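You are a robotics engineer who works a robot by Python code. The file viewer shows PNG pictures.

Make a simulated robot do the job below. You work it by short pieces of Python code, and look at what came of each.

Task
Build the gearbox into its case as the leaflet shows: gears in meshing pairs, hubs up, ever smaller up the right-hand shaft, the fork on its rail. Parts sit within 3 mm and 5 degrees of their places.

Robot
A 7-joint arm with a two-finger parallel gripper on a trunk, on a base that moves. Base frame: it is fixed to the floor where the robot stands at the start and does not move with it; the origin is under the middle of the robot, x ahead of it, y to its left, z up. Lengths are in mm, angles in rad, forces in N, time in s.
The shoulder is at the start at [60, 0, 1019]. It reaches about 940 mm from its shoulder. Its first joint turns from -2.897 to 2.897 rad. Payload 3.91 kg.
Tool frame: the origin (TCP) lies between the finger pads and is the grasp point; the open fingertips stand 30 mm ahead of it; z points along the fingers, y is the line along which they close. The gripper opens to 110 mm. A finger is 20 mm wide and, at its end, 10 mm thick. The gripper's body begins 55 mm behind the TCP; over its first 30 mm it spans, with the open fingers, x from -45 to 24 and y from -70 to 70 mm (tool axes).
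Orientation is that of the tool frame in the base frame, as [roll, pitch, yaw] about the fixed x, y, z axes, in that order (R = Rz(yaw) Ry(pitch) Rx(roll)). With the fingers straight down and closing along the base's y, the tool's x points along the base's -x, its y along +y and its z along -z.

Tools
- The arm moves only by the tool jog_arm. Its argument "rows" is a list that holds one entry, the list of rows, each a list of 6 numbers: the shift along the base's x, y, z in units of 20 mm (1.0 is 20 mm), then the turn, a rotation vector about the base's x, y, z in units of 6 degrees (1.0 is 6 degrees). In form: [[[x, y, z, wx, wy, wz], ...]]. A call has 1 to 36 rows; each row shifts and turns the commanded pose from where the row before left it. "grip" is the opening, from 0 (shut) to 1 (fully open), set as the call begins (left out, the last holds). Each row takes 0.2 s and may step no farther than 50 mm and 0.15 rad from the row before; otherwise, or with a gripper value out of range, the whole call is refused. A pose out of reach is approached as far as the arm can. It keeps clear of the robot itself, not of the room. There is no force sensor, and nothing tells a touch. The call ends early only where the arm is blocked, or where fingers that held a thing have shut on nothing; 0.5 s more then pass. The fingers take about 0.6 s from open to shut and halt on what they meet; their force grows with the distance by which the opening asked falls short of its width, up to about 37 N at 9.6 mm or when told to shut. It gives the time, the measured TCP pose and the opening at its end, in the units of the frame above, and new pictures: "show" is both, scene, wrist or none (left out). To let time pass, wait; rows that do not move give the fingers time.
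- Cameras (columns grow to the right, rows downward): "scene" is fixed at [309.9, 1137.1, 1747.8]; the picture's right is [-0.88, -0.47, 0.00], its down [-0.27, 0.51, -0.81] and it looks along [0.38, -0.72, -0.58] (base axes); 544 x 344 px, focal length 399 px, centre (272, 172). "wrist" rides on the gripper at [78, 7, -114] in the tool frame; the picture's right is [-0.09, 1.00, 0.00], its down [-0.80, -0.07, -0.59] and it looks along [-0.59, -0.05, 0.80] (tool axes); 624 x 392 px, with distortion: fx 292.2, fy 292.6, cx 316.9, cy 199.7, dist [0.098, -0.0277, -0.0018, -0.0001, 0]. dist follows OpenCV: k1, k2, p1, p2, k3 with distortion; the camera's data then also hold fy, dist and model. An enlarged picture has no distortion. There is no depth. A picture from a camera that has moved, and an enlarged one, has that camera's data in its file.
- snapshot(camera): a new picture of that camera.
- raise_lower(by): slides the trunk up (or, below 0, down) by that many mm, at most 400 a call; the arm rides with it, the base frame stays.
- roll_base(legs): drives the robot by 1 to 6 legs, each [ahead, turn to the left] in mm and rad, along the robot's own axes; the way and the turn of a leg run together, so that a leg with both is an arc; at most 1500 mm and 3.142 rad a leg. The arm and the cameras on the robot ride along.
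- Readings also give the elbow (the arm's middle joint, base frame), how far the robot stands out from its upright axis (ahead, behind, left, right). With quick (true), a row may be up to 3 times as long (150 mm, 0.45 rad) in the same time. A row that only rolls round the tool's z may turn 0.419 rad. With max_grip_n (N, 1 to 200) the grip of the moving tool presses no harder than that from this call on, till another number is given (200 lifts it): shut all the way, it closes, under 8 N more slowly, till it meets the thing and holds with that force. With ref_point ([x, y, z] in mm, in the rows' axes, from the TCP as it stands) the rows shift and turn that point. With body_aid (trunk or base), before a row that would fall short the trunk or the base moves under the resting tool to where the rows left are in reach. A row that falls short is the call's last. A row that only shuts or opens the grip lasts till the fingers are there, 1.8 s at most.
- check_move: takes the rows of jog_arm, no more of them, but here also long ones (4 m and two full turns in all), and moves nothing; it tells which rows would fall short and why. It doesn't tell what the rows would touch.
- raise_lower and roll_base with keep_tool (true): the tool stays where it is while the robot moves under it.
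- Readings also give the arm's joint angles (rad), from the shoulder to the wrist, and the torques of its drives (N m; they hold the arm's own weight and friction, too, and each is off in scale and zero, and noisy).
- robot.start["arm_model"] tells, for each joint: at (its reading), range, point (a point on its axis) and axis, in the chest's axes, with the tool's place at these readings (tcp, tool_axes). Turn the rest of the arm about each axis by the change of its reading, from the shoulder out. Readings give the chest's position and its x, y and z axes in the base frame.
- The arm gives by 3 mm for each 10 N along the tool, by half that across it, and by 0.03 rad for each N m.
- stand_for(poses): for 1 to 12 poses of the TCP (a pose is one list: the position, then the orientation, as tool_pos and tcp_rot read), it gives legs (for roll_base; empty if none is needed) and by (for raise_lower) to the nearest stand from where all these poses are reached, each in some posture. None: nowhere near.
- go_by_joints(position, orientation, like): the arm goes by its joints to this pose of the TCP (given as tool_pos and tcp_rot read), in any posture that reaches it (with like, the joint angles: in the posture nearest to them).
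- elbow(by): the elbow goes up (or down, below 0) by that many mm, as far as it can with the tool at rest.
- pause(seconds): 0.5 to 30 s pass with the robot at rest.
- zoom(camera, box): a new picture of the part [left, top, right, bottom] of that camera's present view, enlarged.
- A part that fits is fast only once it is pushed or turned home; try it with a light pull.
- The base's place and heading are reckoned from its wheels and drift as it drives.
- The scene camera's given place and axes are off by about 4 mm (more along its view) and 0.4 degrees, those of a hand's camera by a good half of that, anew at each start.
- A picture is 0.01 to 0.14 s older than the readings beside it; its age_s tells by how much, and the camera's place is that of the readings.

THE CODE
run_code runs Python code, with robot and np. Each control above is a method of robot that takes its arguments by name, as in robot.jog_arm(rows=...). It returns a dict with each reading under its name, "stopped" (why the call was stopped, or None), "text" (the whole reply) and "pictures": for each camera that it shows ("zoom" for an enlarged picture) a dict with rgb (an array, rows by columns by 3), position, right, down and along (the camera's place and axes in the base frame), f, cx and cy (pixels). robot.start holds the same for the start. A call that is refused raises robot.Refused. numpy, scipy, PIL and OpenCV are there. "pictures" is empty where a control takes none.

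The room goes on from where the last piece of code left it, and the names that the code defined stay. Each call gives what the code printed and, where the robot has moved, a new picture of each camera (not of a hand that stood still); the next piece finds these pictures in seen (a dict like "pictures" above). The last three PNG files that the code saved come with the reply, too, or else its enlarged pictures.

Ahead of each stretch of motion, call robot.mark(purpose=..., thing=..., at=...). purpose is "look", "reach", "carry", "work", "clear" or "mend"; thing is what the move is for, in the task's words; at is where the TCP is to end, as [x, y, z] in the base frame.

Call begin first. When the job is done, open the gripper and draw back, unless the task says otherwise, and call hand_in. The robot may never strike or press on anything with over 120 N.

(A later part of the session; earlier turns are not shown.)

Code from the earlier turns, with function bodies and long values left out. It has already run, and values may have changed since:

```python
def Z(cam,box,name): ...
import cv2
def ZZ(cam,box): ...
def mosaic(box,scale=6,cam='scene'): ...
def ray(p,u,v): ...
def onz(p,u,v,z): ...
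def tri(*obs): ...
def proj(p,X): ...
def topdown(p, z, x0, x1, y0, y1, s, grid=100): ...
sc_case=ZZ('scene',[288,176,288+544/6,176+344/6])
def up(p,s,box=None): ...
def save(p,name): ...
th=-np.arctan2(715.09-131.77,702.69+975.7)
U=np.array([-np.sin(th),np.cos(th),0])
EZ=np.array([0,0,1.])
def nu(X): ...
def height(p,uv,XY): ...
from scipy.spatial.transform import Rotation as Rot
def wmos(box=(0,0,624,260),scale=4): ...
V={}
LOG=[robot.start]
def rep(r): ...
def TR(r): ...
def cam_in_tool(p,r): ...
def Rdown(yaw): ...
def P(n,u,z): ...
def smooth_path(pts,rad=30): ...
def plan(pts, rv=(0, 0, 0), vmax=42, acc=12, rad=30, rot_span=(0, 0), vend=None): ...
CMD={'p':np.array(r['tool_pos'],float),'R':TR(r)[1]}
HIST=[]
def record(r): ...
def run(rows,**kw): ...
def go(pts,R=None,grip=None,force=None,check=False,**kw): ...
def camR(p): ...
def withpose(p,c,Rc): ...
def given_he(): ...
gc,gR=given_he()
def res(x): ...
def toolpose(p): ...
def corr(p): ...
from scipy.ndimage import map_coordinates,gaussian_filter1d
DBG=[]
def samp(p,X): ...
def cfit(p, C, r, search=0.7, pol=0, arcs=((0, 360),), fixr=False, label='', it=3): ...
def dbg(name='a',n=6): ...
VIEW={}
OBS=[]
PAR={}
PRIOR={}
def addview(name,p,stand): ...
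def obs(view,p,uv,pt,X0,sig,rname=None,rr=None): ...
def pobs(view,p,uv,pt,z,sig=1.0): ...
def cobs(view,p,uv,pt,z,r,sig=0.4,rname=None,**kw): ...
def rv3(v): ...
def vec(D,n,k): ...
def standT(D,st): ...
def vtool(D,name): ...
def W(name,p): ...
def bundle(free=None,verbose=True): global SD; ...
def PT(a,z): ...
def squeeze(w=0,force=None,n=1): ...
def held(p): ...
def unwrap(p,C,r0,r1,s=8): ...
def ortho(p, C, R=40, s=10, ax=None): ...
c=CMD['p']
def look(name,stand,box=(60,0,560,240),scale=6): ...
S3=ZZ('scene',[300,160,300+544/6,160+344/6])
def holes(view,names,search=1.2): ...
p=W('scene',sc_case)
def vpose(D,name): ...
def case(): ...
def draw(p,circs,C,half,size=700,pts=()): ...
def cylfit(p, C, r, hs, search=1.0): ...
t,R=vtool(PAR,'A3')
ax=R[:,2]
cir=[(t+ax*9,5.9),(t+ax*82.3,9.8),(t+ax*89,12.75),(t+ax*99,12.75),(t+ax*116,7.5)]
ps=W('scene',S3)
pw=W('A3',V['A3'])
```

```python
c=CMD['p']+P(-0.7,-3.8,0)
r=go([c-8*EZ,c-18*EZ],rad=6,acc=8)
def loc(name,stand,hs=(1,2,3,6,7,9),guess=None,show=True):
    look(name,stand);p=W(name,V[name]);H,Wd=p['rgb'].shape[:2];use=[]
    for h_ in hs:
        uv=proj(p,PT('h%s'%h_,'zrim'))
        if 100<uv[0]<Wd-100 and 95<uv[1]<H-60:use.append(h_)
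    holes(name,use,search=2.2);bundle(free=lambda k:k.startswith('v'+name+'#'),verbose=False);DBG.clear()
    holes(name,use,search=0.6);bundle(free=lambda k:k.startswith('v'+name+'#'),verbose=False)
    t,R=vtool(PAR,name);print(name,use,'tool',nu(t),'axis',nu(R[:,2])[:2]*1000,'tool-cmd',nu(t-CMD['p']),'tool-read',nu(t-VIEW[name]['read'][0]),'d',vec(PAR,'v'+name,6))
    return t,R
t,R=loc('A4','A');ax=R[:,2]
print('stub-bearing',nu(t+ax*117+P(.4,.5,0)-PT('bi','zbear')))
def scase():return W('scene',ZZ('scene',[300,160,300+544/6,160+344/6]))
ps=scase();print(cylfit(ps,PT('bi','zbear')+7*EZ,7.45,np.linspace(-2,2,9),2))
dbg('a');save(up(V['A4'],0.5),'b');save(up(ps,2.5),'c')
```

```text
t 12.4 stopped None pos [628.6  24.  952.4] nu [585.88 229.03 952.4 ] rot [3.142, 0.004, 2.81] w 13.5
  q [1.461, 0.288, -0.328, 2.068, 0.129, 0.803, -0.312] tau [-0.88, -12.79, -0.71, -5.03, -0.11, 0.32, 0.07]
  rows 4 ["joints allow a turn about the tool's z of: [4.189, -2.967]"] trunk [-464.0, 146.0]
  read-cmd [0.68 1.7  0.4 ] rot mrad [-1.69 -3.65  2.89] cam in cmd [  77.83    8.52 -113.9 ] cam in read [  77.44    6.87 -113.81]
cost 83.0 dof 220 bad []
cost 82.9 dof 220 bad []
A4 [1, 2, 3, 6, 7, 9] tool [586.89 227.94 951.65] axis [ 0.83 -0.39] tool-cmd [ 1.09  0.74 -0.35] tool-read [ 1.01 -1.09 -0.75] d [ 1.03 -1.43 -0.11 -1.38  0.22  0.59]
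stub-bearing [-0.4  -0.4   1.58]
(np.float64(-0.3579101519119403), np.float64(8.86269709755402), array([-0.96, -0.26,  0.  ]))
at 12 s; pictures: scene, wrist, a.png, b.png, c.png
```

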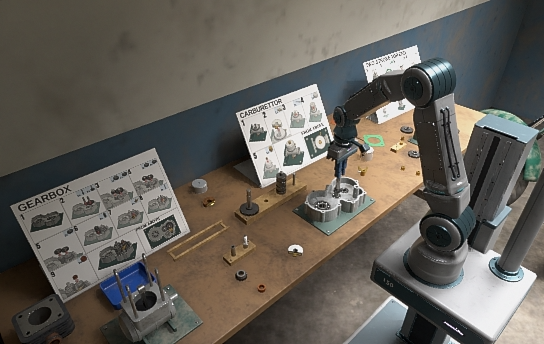

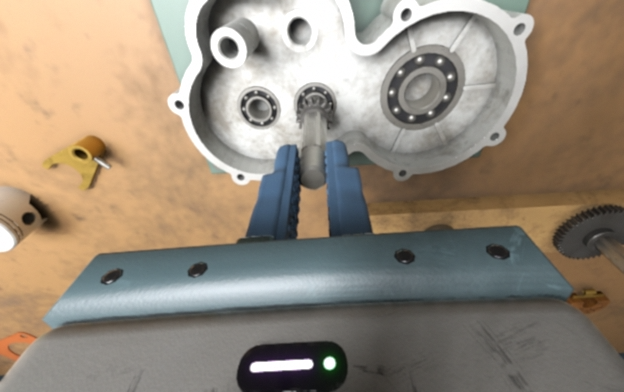

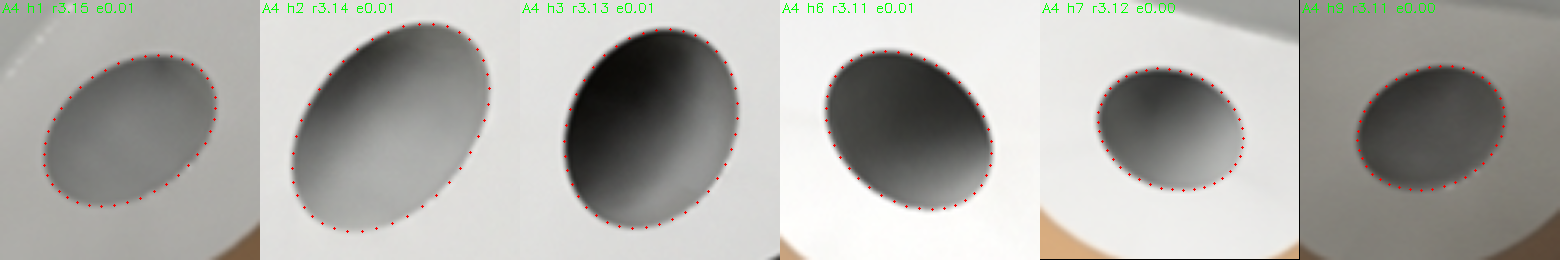

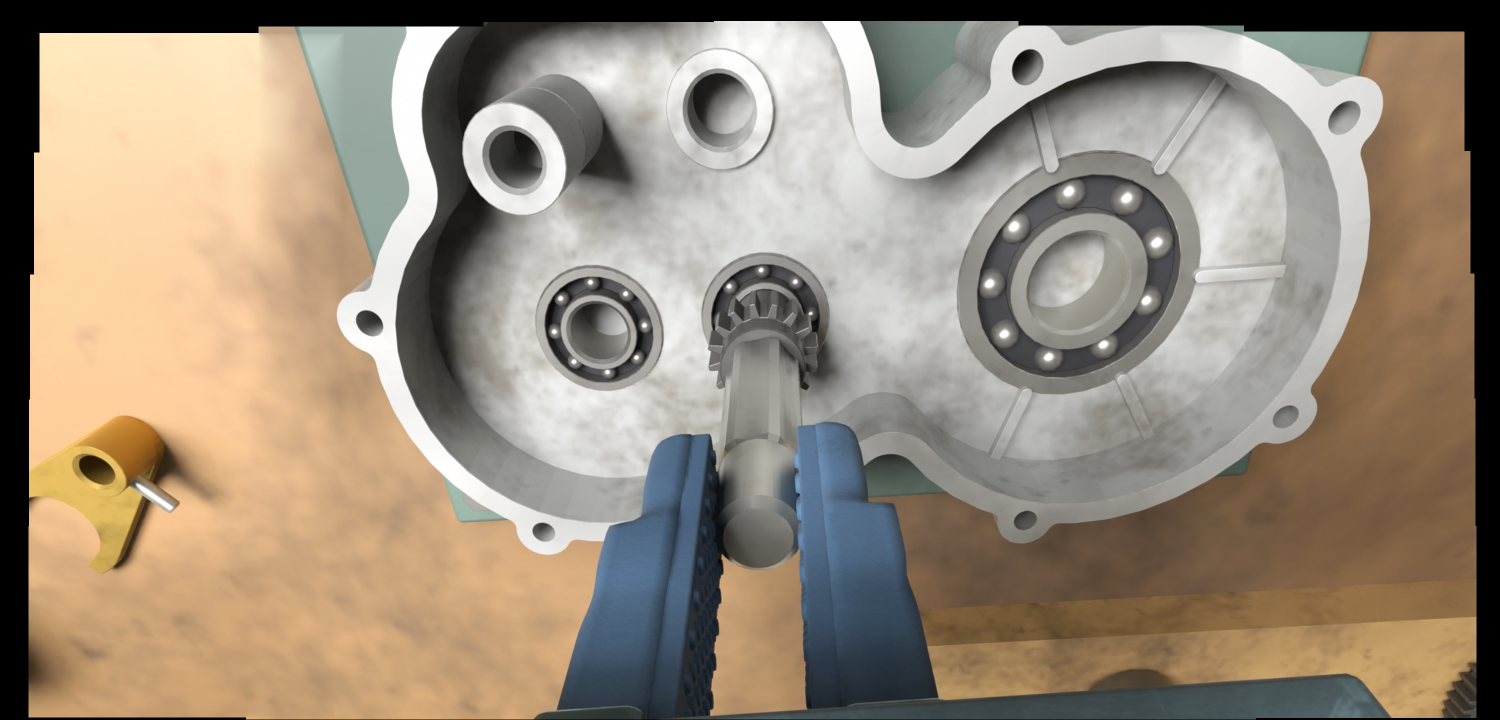

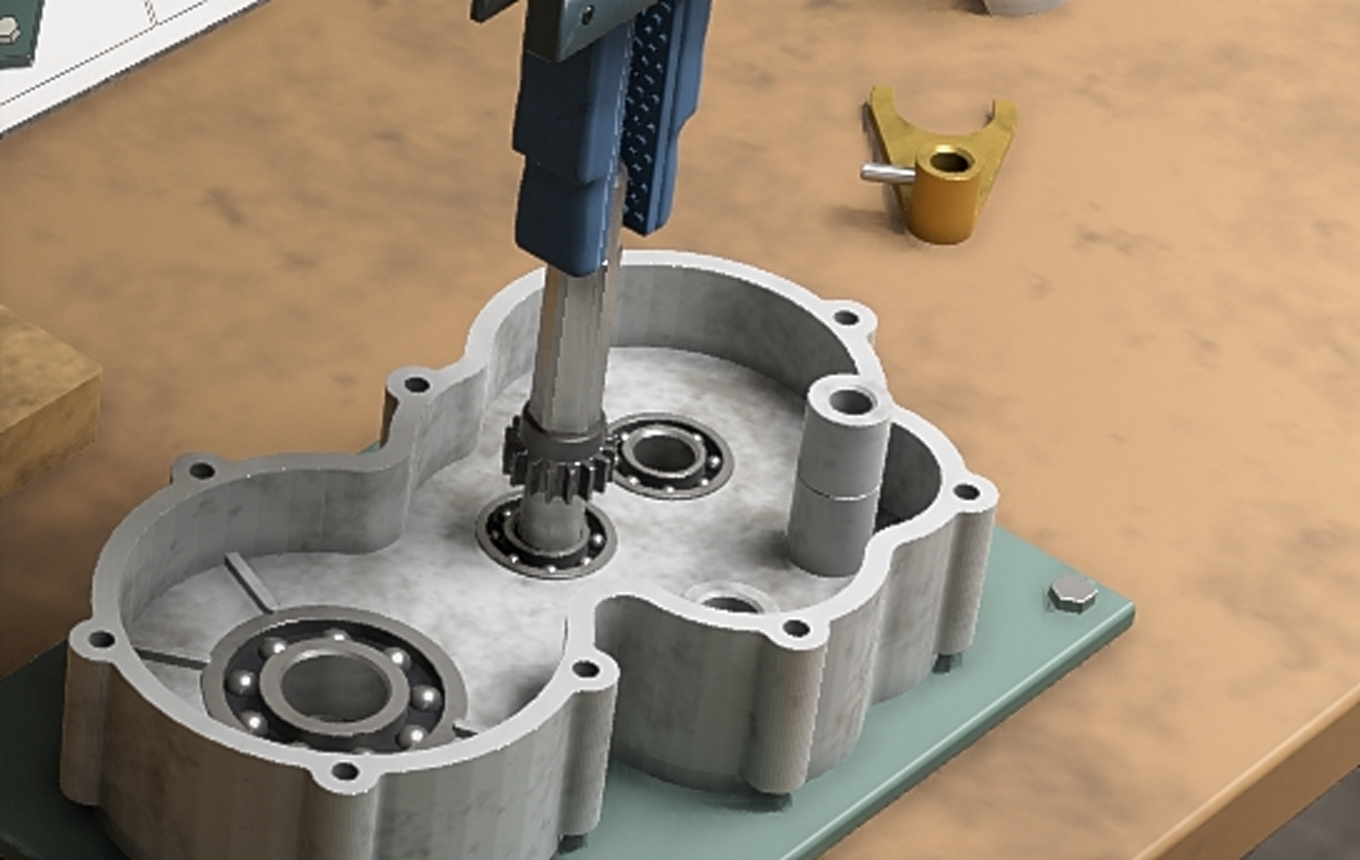

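```python
c=CMD['p']+P(0.4,0.4,0)
r=go([c-1.5*EZ,c-22*EZ],rad=1,acc=5,vmax=7)
t,R=loc('A5','A');DBG.clear()
print(cfit(held(V['A5']),[0,0,-9],5.87,search=0.9));DBG.clear()
ps=scase();save(up(ps,2.5),'c')
```

```text
t 13.5 stopped None pos [628.5  24.2 934.6] nu [585.72 229.19 934.6 ] rot [3.142, 0.002, 2.81] w 13.5
  q [1.468, 0.325, -0.321, 2.082, 0.148, 0.756, -0.328] tau [-0.38, -8.27, -0.12, -2.91, 0.08, -0.31, -0.09]
  rows 5 ["joints allow a turn about the tool's z of: [4.189, -3.316]"] trunk [-464.0, 146.0]
  read-cmd [0.07 1.66 4.6 ] rot mrad [-1.04 -1.76  2.9 ] cam in cmd [  77.37    7.15 -117.6 ] cam in read [  76.65    5.74 -113.16]
cost 96.0 dof 238 bad []
cost 96.0 dof 238 bad []
A5 [1, 2, 3, 6, 7, 9] tool [587.68 228.46 933.61] axis [ 0.91 -0.26] tool-cmd [1.48 0.86 3.61] tool-read [ 1.96 -0.73 -0.99] d [ 1.48  0.21  0.12  0.24 -0.08  1.58]
(array([ 0.  , -0.03, -9.  ]), np.float64(5.86918347248279))
at 14 s; pictures: scene, wrist, c.png
```

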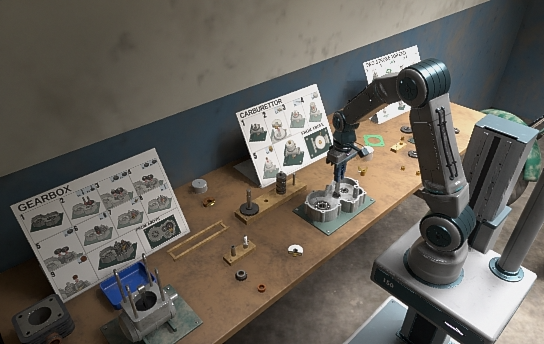

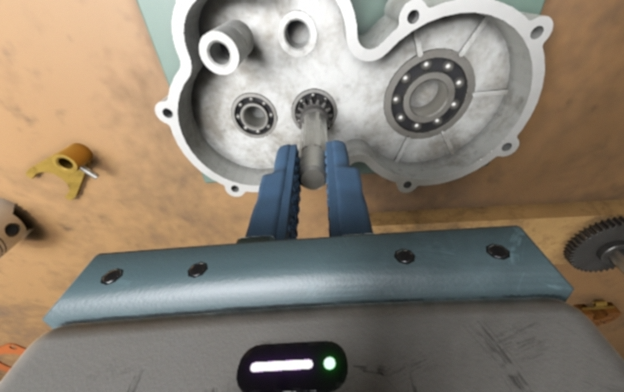

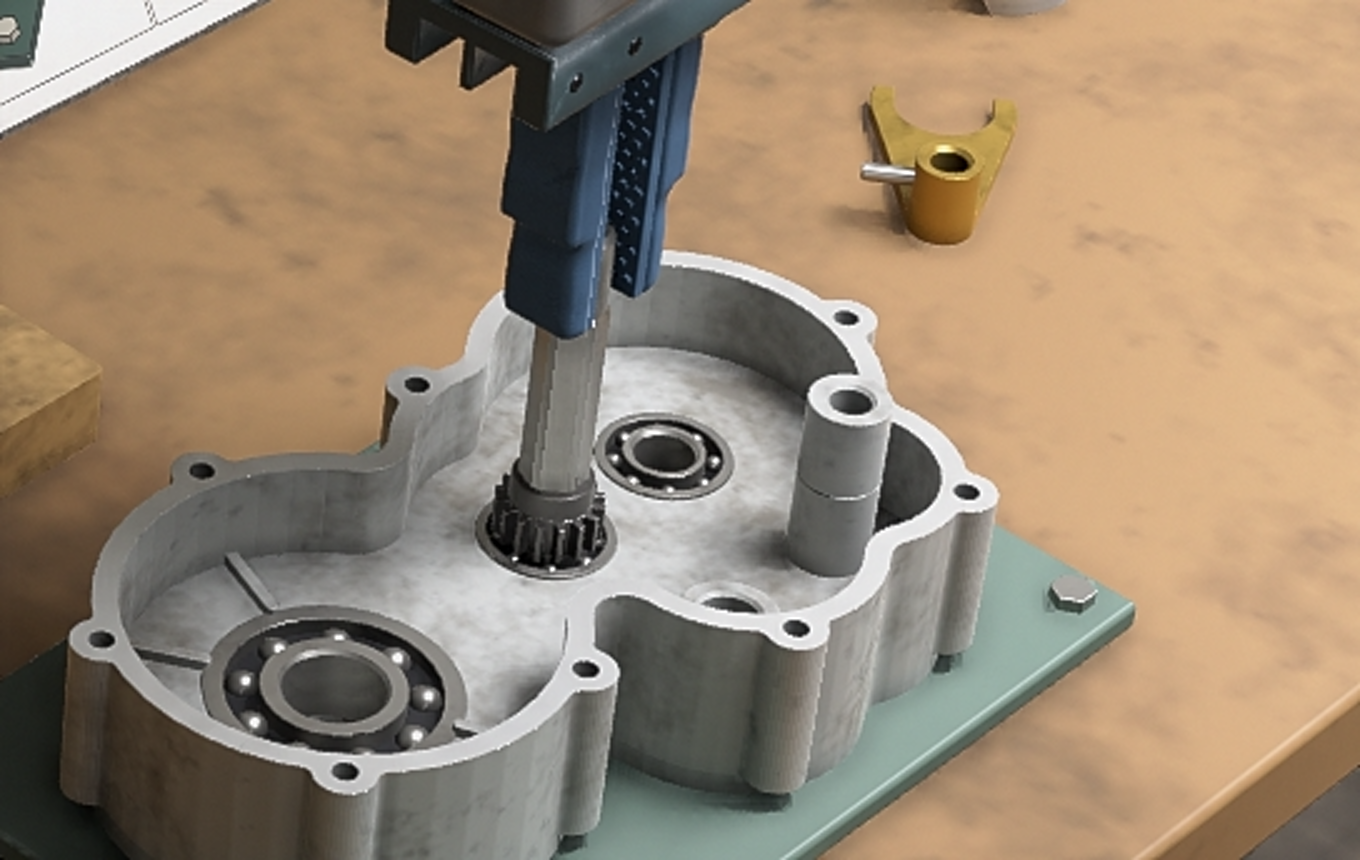

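```python
for nm in ['A3','A4','A5']:
    p=W(nm,V[nm])
    cobs(nm,p,PT('bo','zbear'),('bo','zbear'),833,17.15,sig=0.7,pol=1,search=.6,rname='Rbear')
    cobs(nm,p,PT('bd','zseat'),('bd','zseat'),833,12.3,sig=1,pol=0,search=.6)
    cobs(nm,p,PT('bb','zboss'),('bb','zboss'),878,9.85,sig=0.7,pol=-1,search=.6,rname='Rboss')
DBG.clear();bundle();case()
p=W('A5',V['A5']);B=PT('bo','zbear');D_=PT('bd','zseat');BB=PT('bb','zboss')
save(np.hstack([draw(p,[(B,8.8),(B-1*EZ,7.8),(B-17*EZ,7.8)],B,13,550),draw(p,[(D_,7.6),(D_-EZ,6.5),(D_-15*EZ,6.5)],D_,13,550),draw(p,[(BB,5.8),(BB-EZ,4.8),(BB-25*EZ,4.8)],BB,11,550)]),'a')
```

```text
cost 84.2 dof 128 bad []
he [ 1.04  1.77  0.37 -3.21 -2.81  2.22] +- [0.31 0.21 0.43 1.08 1.3  1.25]
scene [ 4.2  -4.09 -2.98  0.3   2.19 -3.76]
A2 [-0.3   0.44  0.23 -1.68 -0.73  0.02]
A3 [-1.17  1.13  0.29  0.75  0.08  0.12]
A4 [ 0.34 -1.15 -0.14 -0.84  0.57 -0.1 ]
A5 [ 0.76  0.52  0.06  0.52 -0.11  0.79]
stand S [ -2.47  -3.8   -0.06  -0.05   0.15 -15.54]
{'ztop': (914.38, 0.62), 'zdtop': (913.83, 0.62), 'zrail': (875.91, 0.96), 'zrhub': (840.92, 0.81), 'zrb': (824.64, 0.74), 'zrim': (858.22, 0.63), 'zpb': (812.1, 0.76), 'zhubT': (818.76, 2.75), 'znut': (816.88, 2.45), 'zcb': (811.92, 2.81), 'Rtop': (5.93, 0.04), 'zbear': (832.6, 0.75), 'Rbear': (17.19, 0.07), 'zseat': (833.03, 0.99), 'zboss': (878.41, 0.83), 'Rboss': (9.85, 0.06)}
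bi [587.19 228.88 832.6 ]
bo [586.35 184.08 832.6 ]
bd [537.49 222.79 833.03]
bb [536.5  184.74 878.41]
at 14 s; pictures: a.png
```

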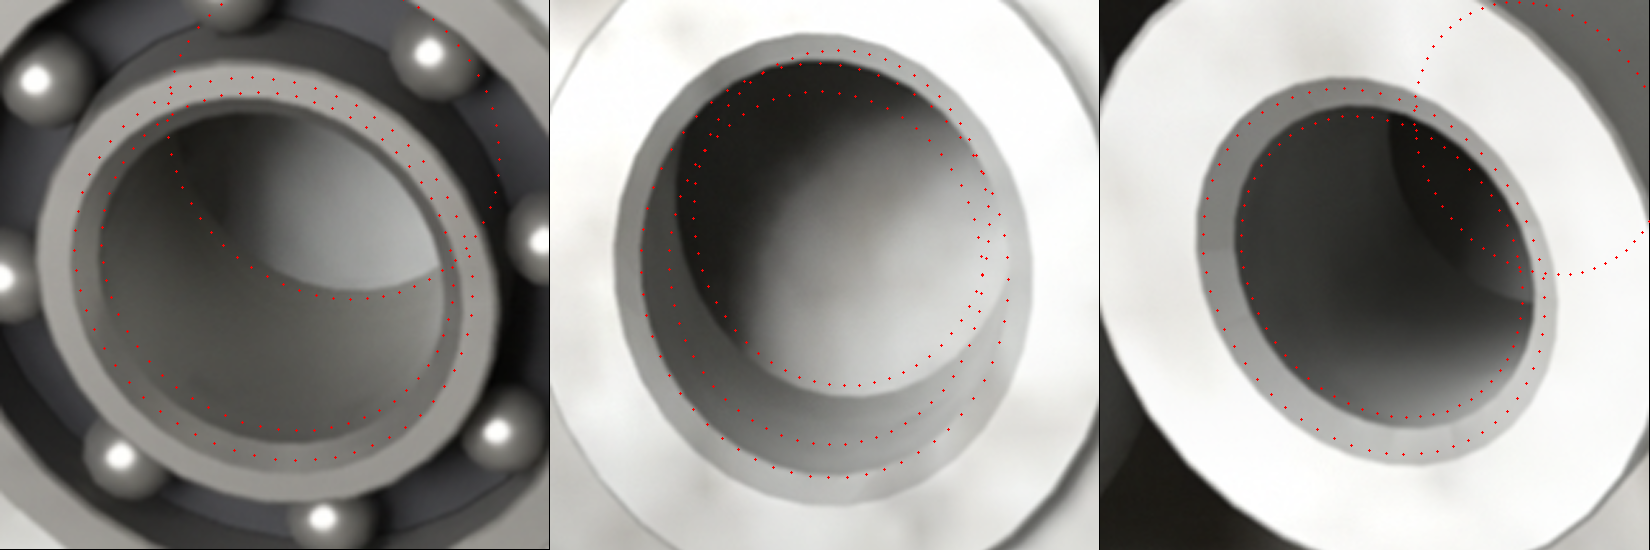

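```python
robot.mark(purpose='work',thing='left-hand shaft',at=P(587,229,934).round().tolist())
r=run([[0,0,-3/20,0,0,0],[0]*6,[0,0,5/20,0,0,0],[0,0,3.2/20,0,0,0]])
t,R=loc('A6','A');DBG.clear();print('rise',t[2]-vtool(PAR,'A5')[0][2])
print(cfit(held(V['A6']),[0,0,-9],5.87,search=0.9));DBG.clear()
```

```text
t 14.5 stopped None pos [628.8  24.3 934.7] nu [585.97 229.38 934.7 ] rot [3.142, -0.003, 2.81] w 13.5
  q [1.466, 0.323, -0.323, 2.082, 0.147, 0.761, -0.326] tau [-0.91, -13.79, -1.67, -6.15, -0.07, 0.17, 0.05]
  rows 4 ["joints allow a turn about the tool's z of: [4.189, -3.316]"] trunk [-464.0, 146.0]
  read-cmd [ 0.37  1.76 -0.5 ] rot mrad [0.6  2.97 2.9 ] cam in cmd [  76.96    7.19 -112.6 ] cam in read [  77.05    5.59 -112.87]
cost 90.1 dof 272 bad []
cost 90.1 dof 272 bad []
A6 [1, 2, 3, 6, 7, 9] tool [587.11 228.68 933.54] axis [-0.47  0.29] tool-cmd [ 0.91  1.08 -1.66] tool-read [ 1.14 -0.7  -1.16] d [ 0.82  0.59  0.01  0.05 -0.74  1.05]
rise -0.014535045176785388
(array([ 0.03,  0.01, -9.  ]), np.float64(5.864516735815185))
at 15 s; pictures: scene, wrist, 327_zoom.png, 328_zoom.png, 329_zoom.png
```

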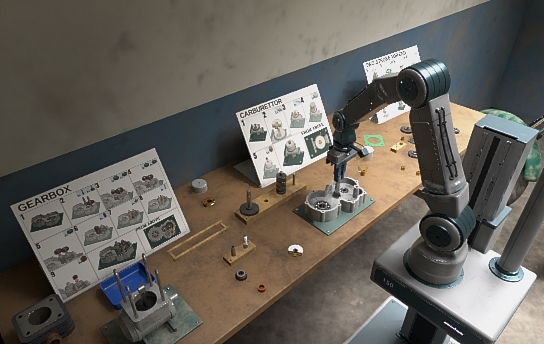

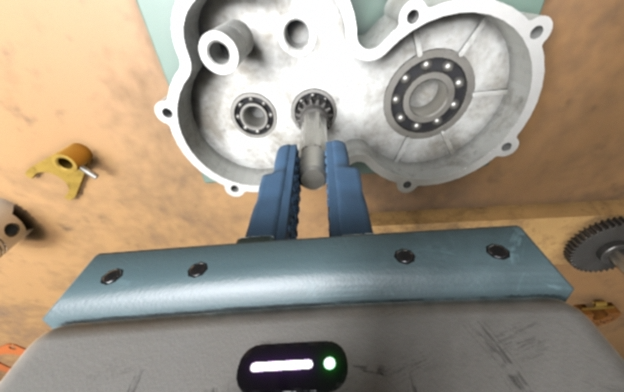

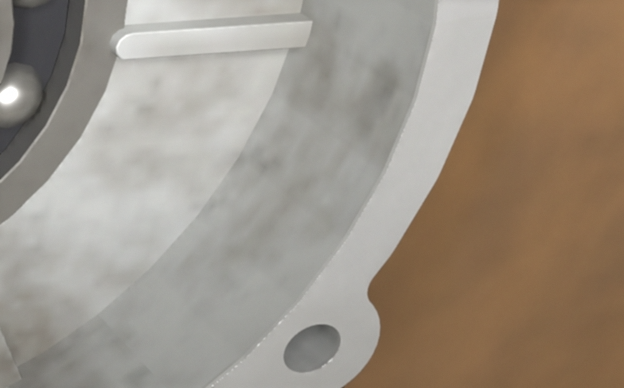

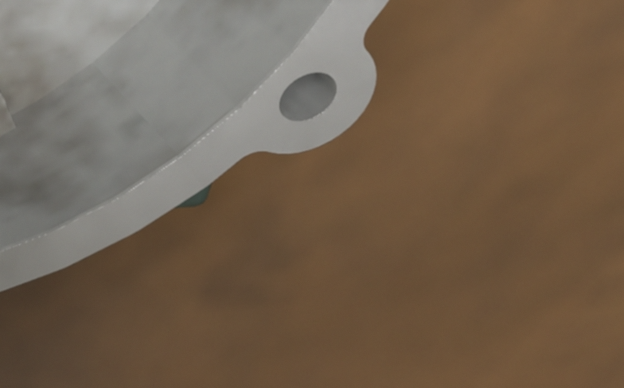

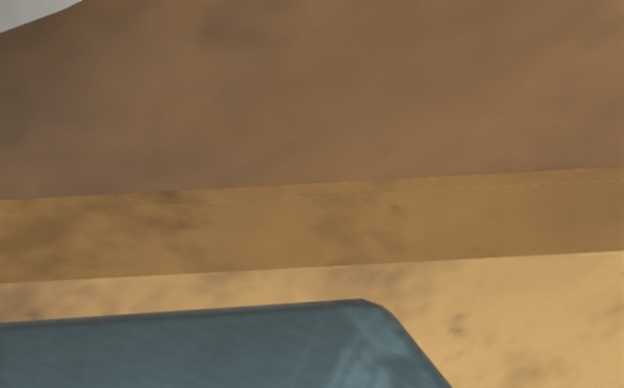

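```python
r=run([[0,0,2/20,0,0,0]])
t,R=loc('A7','A');dbg();print('rise',t[2]-vtool(PAR,'A5')[0][2])
print(cfit(held(V['A7']),[0,0,-9],5.87,search=0.9));DBG.clear()
```

```text
t 15.0 stopped None pos [629.   23.2 938.1] nu [586.52 228.41 938.1 ] rot [3.142, -0.003, 2.81] w 13.5
  q [1.464, 0.318, -0.325, 2.079, 0.145, 0.768, -0.325] tau [-0.3, -13.43, -1.04, -5.89, -0.01, 0.19, -0.02]
  rows 1 ["joints allow a turn about the tool's z of: [4.189, -3.316]"] trunk [-464.0, 146.0]
  read-cmd [0.57 0.66 0.9 ] rot mrad [0.6  2.97 2.9 ] cam in cmd [  76.84    8.08 -115.6 ] cam in read [  77.49    7.45 -114.47]
cost 110.1 dof 290 bad []
cost 110.2 dof 290 bad []
A7 [1, 2, 3, 6, 7, 9] tool [587.03 228.61 936.6 ] axis [-0.69  0.17] tool-cmd [ 0.83  1.01 -0.6 ] tool-read [ 0.5   0.21 -1.5 ] d [ 0.29 -0.37 -1.92 -0.39 -0.55 -0.55]
rise 3.044014860168545
(array([ 0.03,  0.01, -9.  ]), np.float64(5.864599000354663))
at 15 s; pictures: scene, wrist, a.png
```

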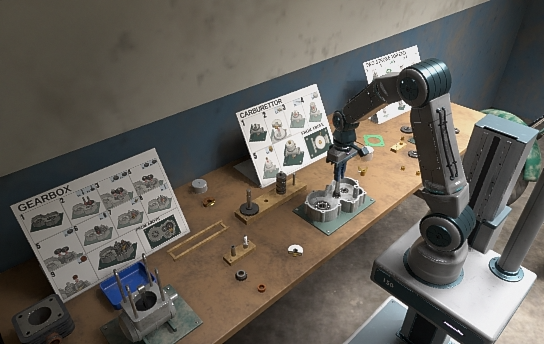

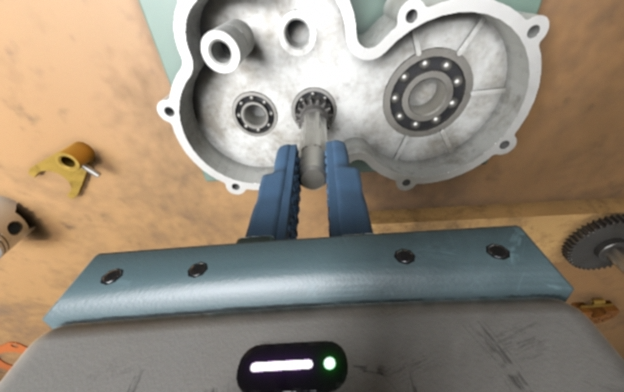

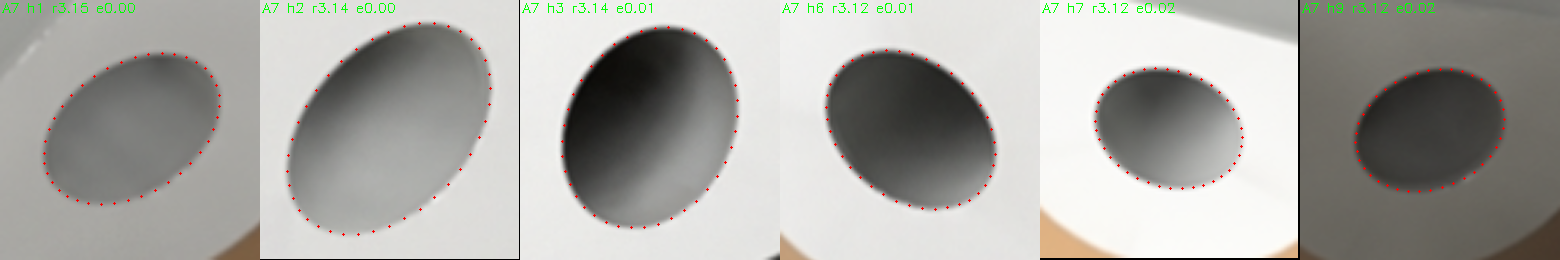

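```python
print('A1',nu(vtool(PAR,'A1')[0]-HIST[1]['cmd']),'A2',nu(vtool(PAR,'A2')[0]-HIST[3]['cmd']))
offR=(vtool(PAR,'A1')[0]-HIST[1]['cmd']+vtool(PAR,'A2')[0]-HIST[3]['cmd'])/2
robot.mark(purpose='work',thing='left-hand shaft',at=P(587,229,933).round().tolist())
r=run([[0,0,-4/20,0,0,0]])
robot.mark(purpose='clear',thing='left-hand shaft',at=P(587,229,975).round().tolist())
r=squeeze(38)
t,R=loc('A8','A');DBG.clear()
C,rr=cfit(W('A8',V['A8']),PT('bi',924.55),5.87,search=1.2);print('top',nu(C),rr)
g=PT('rout','ztop')+8*EZ-offR
robot.mark(purpose='reach',thing='right-hand shaft',at=g.round().tolist())
c=CMD['p']
r=go([c+60*EZ,g+70*EZ,g],rad=[30,35])
r=squeeze()
p=look('A9','A');print(cfit(held(p),[0,0,-8],5.87,search=1.5));dbg('b');save(up(p,0.5),'a')
```

```text
A1 [ 1.31  0.97 -1.02] A2 [ 0.92 -0.12  0.38]
t 15.5 stopped None pos [629.3  23.2 934.8] nu [586.81 228.5  934.8 ] rot [3.142, -0.003, 2.81] w 13.5
  q [1.464, 0.323, -0.323, 2.082, 0.147, 0.759, -0.326] tau [-0.46, -12.94, -0.93, -5.85, -0.01, 0.06, 0.01]
  rows 1 ["joints allow a turn about the tool's z of: [4.189, -3.316]"] trunk [-464.0, 146.0]
  read-cmd [0.87 0.66 1.6 ] rot mrad [0.6  2.97 2.9 ] cam in cmd [  76.08    8.02 -115.5 ] cam in read [  77.01    7.29 -113.67]
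t 16.1 stopped None pos [629.4  23.2 934.8] nu [586.9  228.54 934.8 ] rot [3.142, -0.003, 2.81] w 37.7
  q [1.464, 0.325, -0.323, 2.08, 0.148, 0.759, -0.326] tau [-0.28, -12.85, -0.42, -5.29, 0.0, 0.09, 0.0]
  rows 1 ["joints allow a turn about the tool's z of: [4.189, -3.316]"] trunk [-464.0, 146.0]
  read-cmd [0.97 0.66 1.6 ] rot mrad [0.6  2.97 2.9 ] cam in cmd [  76.08    8.02 -115.4 ] cam in read [  77.1     7.26 -113.57]
cost 125.2 dof 308 bad [('A8', 'h7.x', 'zrim', [0.3, 0.06])]
cost 125.9 dof 308 bad [('A8', 'h7.x', 'zrim', [0.31, 0.08])]
A8 [1, 2, 3, 6, 7, 9] tool [587.43 228.68 933.55] axis [-0.95 -0.32] tool-cmd [1.23 1.08 0.35] tool-read [ 0.53  0.14 -1.25] d [ 0.08 -0.05 -0.73 -0.78 -0.58  1.27]
top [587.11 228.73 924.55] 5.863727354863359
t 19.4 stopped None pos [874.6 229.5 923.5] nu [750.79 503.9  923.5 ] rot [3.142, -0.003, 2.81] w 37.7
  q [1.115, 0.757, -0.185, 1.346, 0.147, 1.052, 0.23] tau [-0.62, -22.19, -1.41, -6.41, 0.08, -0.04, 0.01]
  rows 14 ["joints allow a turn about the tool's z of: [3.142, -3.84]"] trunk [-464.0, 146.0]
  read-cmd [0.11 0.88 0.8 ] rot mrad [0.6  2.97 2.9 ] cam in cmd [  76.     6.7 -113.3] cam in read [  76.14    6.01 -112.27]
t 19.9 stopped None pos [874.7 229.7 923.5] nu [750.82 504.12 923.5 ] rot [3.142, -0.003, 2.81] w 14.3
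  q [1.115, 0.757, -0.185, 1.346, 0.147, 1.052, 0.23] tau [-0.13, -21.5, -1.03, -6.82, -0.06, 0.12, -0.06]
  rows 1 ["joints allow a turn about the tool's z of: [3.142, -3.84]"] trunk [-464.0, 146.0]
  read-cmd [0.21 1.08 0.8 ] rot mrad [0.6  2.97 2.9 ] cam in cmd [  75.94    6.83 -113.2 ] cam in read [  76.1     5.91 -112.17]
(array([ 0.85,  0.05, -8.  ]), np.float64(6.153051832870419))
at 20 s; pictures: scene, wrist, b.png, a.png
```

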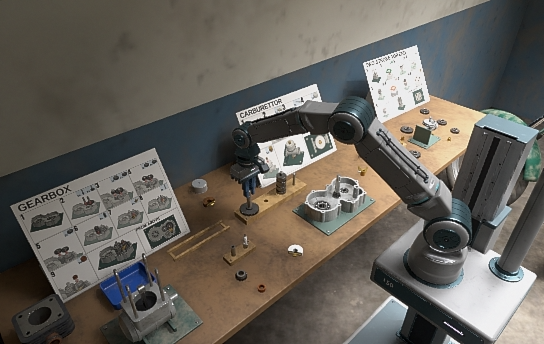

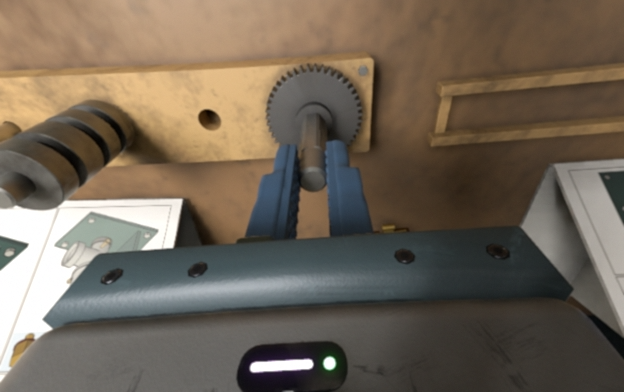

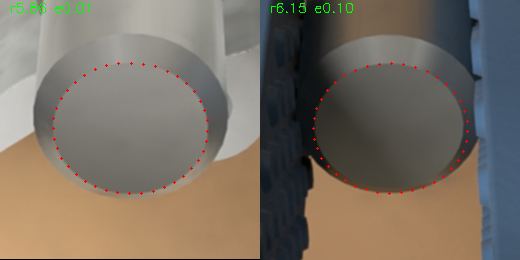

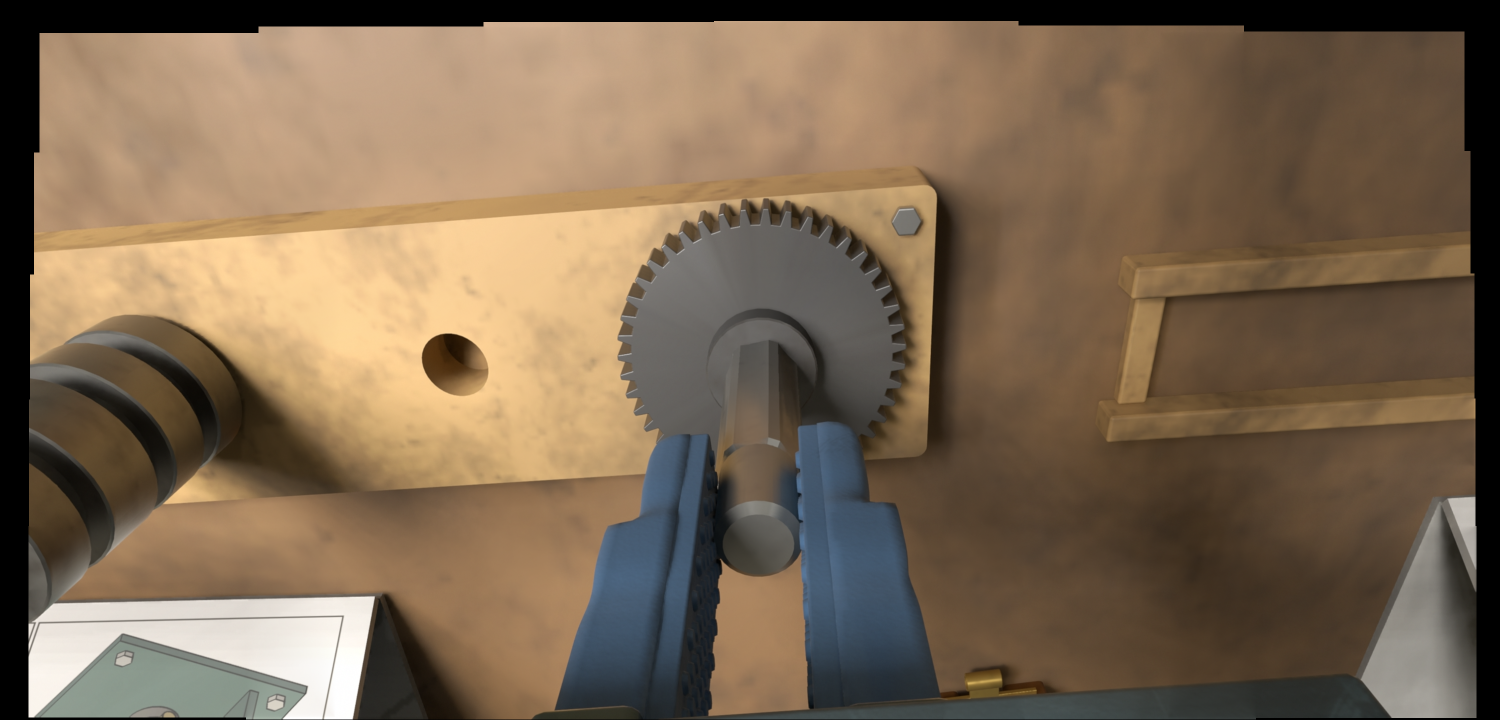

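```python
from scipy.optimize import minimize
def gear_outline(T,m=1.49,dense=4):
    rp=m*T/2;ra=rp+m;rf=rp-1.25*m;pt=2*np.pi/T;at=0.105*pt;af=0.3*pt
    Pn=[];Nn=[]
    for k in range(T):
        c=[np.array([r_*np.cos(k*pt+a),r_*np.sin(k*pt+a),0]) for r_,a in[(rf,-af),(ra,-at),(ra,at),(rf,af),(rf,pt-af)]]
        for i,n_ in enumerate([dense,2,dense,2]):
            d=c[i+1]-c[i];nn=np.cross(d,EZ)/np.linalg.norm(d)
            for s in (np.arange(n_)+.5)/n_:Pn.append(c[i]+s*d);Nn.append(nn)
    return np.array(Pn),np.array(Nn)
def gfit(p,C,T,arcs=((-130,130),),span=1.0,label='',size=520):
    C=np.array(C,float);Pn,Nn=gear_outline(T);d=p['position']-C;a0=np.arctan2(d[1],d[0]);rp=.745*T;Rr=rp+6;s_=10
    im=ortho(p,C,Rr,s_,(np.array([1.,0,0]),np.array([0,1.,0]))).astype(np.float32);im=np.log(im+15)
    def grads(sig):
        g=cv2.GaussianBlur(im,(0,0),sig);return -np.gradient(g,axis=0),-np.gradient(g,axis=1)
    def score(x,G):
        Rz=Rot.from_euler('z',x[2]/rp).as_matrix();Q=Pn@Rz.T*(1+x[3]/rp);n_=Nn@Rz.T
        a=np.degrees((np.arctan2(Pn[:,1],Pn[:,0])-a0+np.pi)%(2*np.pi)-np.pi);m=np.any([(a>=s)&(a<=e) for s,e in arcs],0)
        Q=Q[m];n_=n_[m];ij=[(Rr-Q[:,0]-x[0])*s_-.5,(Rr-Q[:,1]-x[1])*s_-.5]
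        g=np.stack([map_coordinates(G[0][...,c],ij,order=1)*n_[:,0]+map_coordinates(G[1][...,c],ij,order=1)*n_[:,1] for c in range(3)],1)
        return -np.sqrt(np.linalg.norm(g,axis=1)).mean()
    G=grads(2);gs=np.arange(-span,span+.01,0.33)
    c=sorted([(score((a,b,ph,0),G),a,b,ph) for a in gs for b in gs for ph in np.arange(0,4.68,0.26)])[:5]
    G=grads(1.2);x=min([minimize(score,np.r_[k[1:],0],args=(G,),method='Nelder-Mead',options=dict(initial_simplex=np.r_[k[1:],0]+np.vstack([np.zeros(4),.15*np.eye(4)]),xatol=.01,fatol=1e-5)) for k in c],key=lambda s:s.fun).x
    C2=C+np.r_[x[:2],0];ph=x[2]/rp
    DBG.append(draw(p,[],C2,Rr,size));q=Pn@Rot.from_euler('z',ph).as_matrix().T*(1+x[3]/rp)+C2
    uv=proj(p,C2);R_=Rr*p['f']/np.linalg.norm(C2-p['position']);o=np.maximum(np.round(uv-R_),0)
    for v in (proj(p,q)-o)*size/(2*R_):cv2.circle(DBG[-1],(int(v[0]),int(v[1])),1,(255,0,0),-1)
    print(label,'T',T,'C',C2,'phase deg',round(np.degrees(ph)%(360/T),2),'m',round(1.49*(1+x[3]/rp),4))
    return C2,ph
Ci,phi=gfit(W('A8',V['A8']),PT('bi',844.55),15,arcs=[(-100,100)],label='pinion');print(nu(Ci))
Ch,phh=gfit(held(V['A9']),[0.7,0,-88],45,arcs=[(-120,120)],label='held')
dbg()
print(cfit(held(V['A9']),[0.8,-0.1,-8],5.9,search=.4));DBG.clear()
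```

```text
pinion T 15 C [629.06  23.44 844.55] phase deg 21.76 m 1.5037
[586.5  228.65 844.55]
held T 45 C [  1.59  -0.09 -88.  ] phase deg 5.01 m 1.4949
(array([ 0.84, -0.16, -8.  ]), np.float64(6.123574724191444))
at 20 s; pictures: a.png
```

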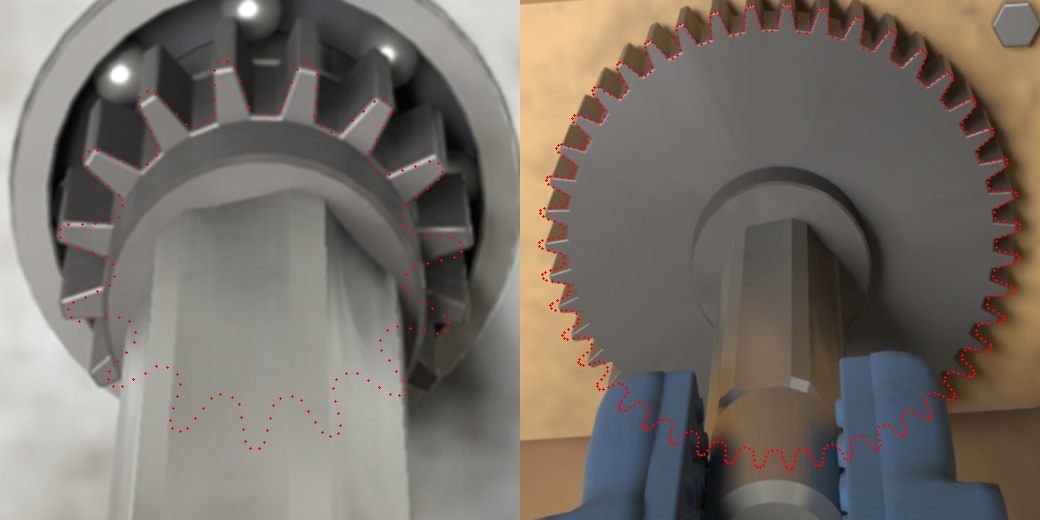

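```python
def mesh_yaw(C1,ph1,T1,C2,phh,T2,near):
    al=np.arctan2(C2[1]-C1[1],C2[0]-C1[0]);ph2=al+np.pi+(np.pi-T1*(ph1-al))/T2;pt=2*np.pi/T2
    return near+((ph2-phh-near+pt/2)%pt-pt/2)
yaw=mesh_yaw(PT('bi',0),phi,15,PT('bo',0),phh,45,th);print(np.degrees(yaw-th))
offC=P(0.7,1.0,-0.6)
robot.mark(purpose='carry',thing='right-hand shaft',at=PT('bo',933).round().tolist())
c=CMD['p'];g=PT('bo',0)-offC+P(-1.3,-1.5,0);g[2]=0
r=go([c+133*EZ,g+1058*EZ,g+985*EZ],Rdown(yaw),rad=[85,22],acc=10,rot_span=(50,50))
t,R=loc('A10','A');DBG.clear()
p=W('A10',V['A10']);save(up(p,0.5),'a')
Ch,phh=gfit(held(p),[1.2,0,-88],45,arcs=[(-120,120)],label='held',size=900);dbg('b')
ps=scase();save(up(ps,2.5),'c')
```

```text
3.9144261274778875
t 23.8 stopped None pos [610.4 -20.  985.1] nu [583.14 181.49 985.1 ] rot [3.139, -0.001, 2.873] w 14.3
  q [1.548, 0.257, -0.353, 2.0, 0.112, 0.904, -0.471] tau [-0.7, -14.14, -0.82, -7.17, -0.03, 0.14, 0.07]
  rows 17 ["joints allow a turn about the tool's z of: [4.363, -2.618]"] trunk [-464.0, 146.0]
  read-cmd [-1.17  0.32  0.1 ] rot mrad [ 2.76  0.28 -2.43] cam in cmd [  78.77    6.53 -115.3 ] cam in read [  77.68    6.64 -115.11]
cost 181.8 dof 330 bad [('A8', 'h7.x', 'zrim', [0.31, 0.08]), ('A10', 'h6.x', 'zrim', [0.35, -0.04]), ('A10', 'h7.x', 'zrim', [-0.82, 0.07])]
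cost 169.8 dof 330 bad [('A8', 'h7.x', 'zrim', [0.31, 0.08]), ('A10', 'h6.x', 'zrim', [0.32, -0.13]), ('A10', 'h7.x', 'zrim', [-0.17, 0.44])]
A10 [1, 3, 6, 7, 9] tool [583.14 181.35 984.73] axis [ 0.72 -0.92] tool-cmd [-1.21 -0.22 -0.27] tool-read [ 0.01 -0.14 -0.37] d [ 0.13  0.11 -1.4  -2.26  0.29 -2.26]
held T 45 C [  1.59   0.06 -88.  ] phase deg 5.2 m 1.4932
at 24 s; pictures: scene, wrist, a.png, b.png, c.png
```

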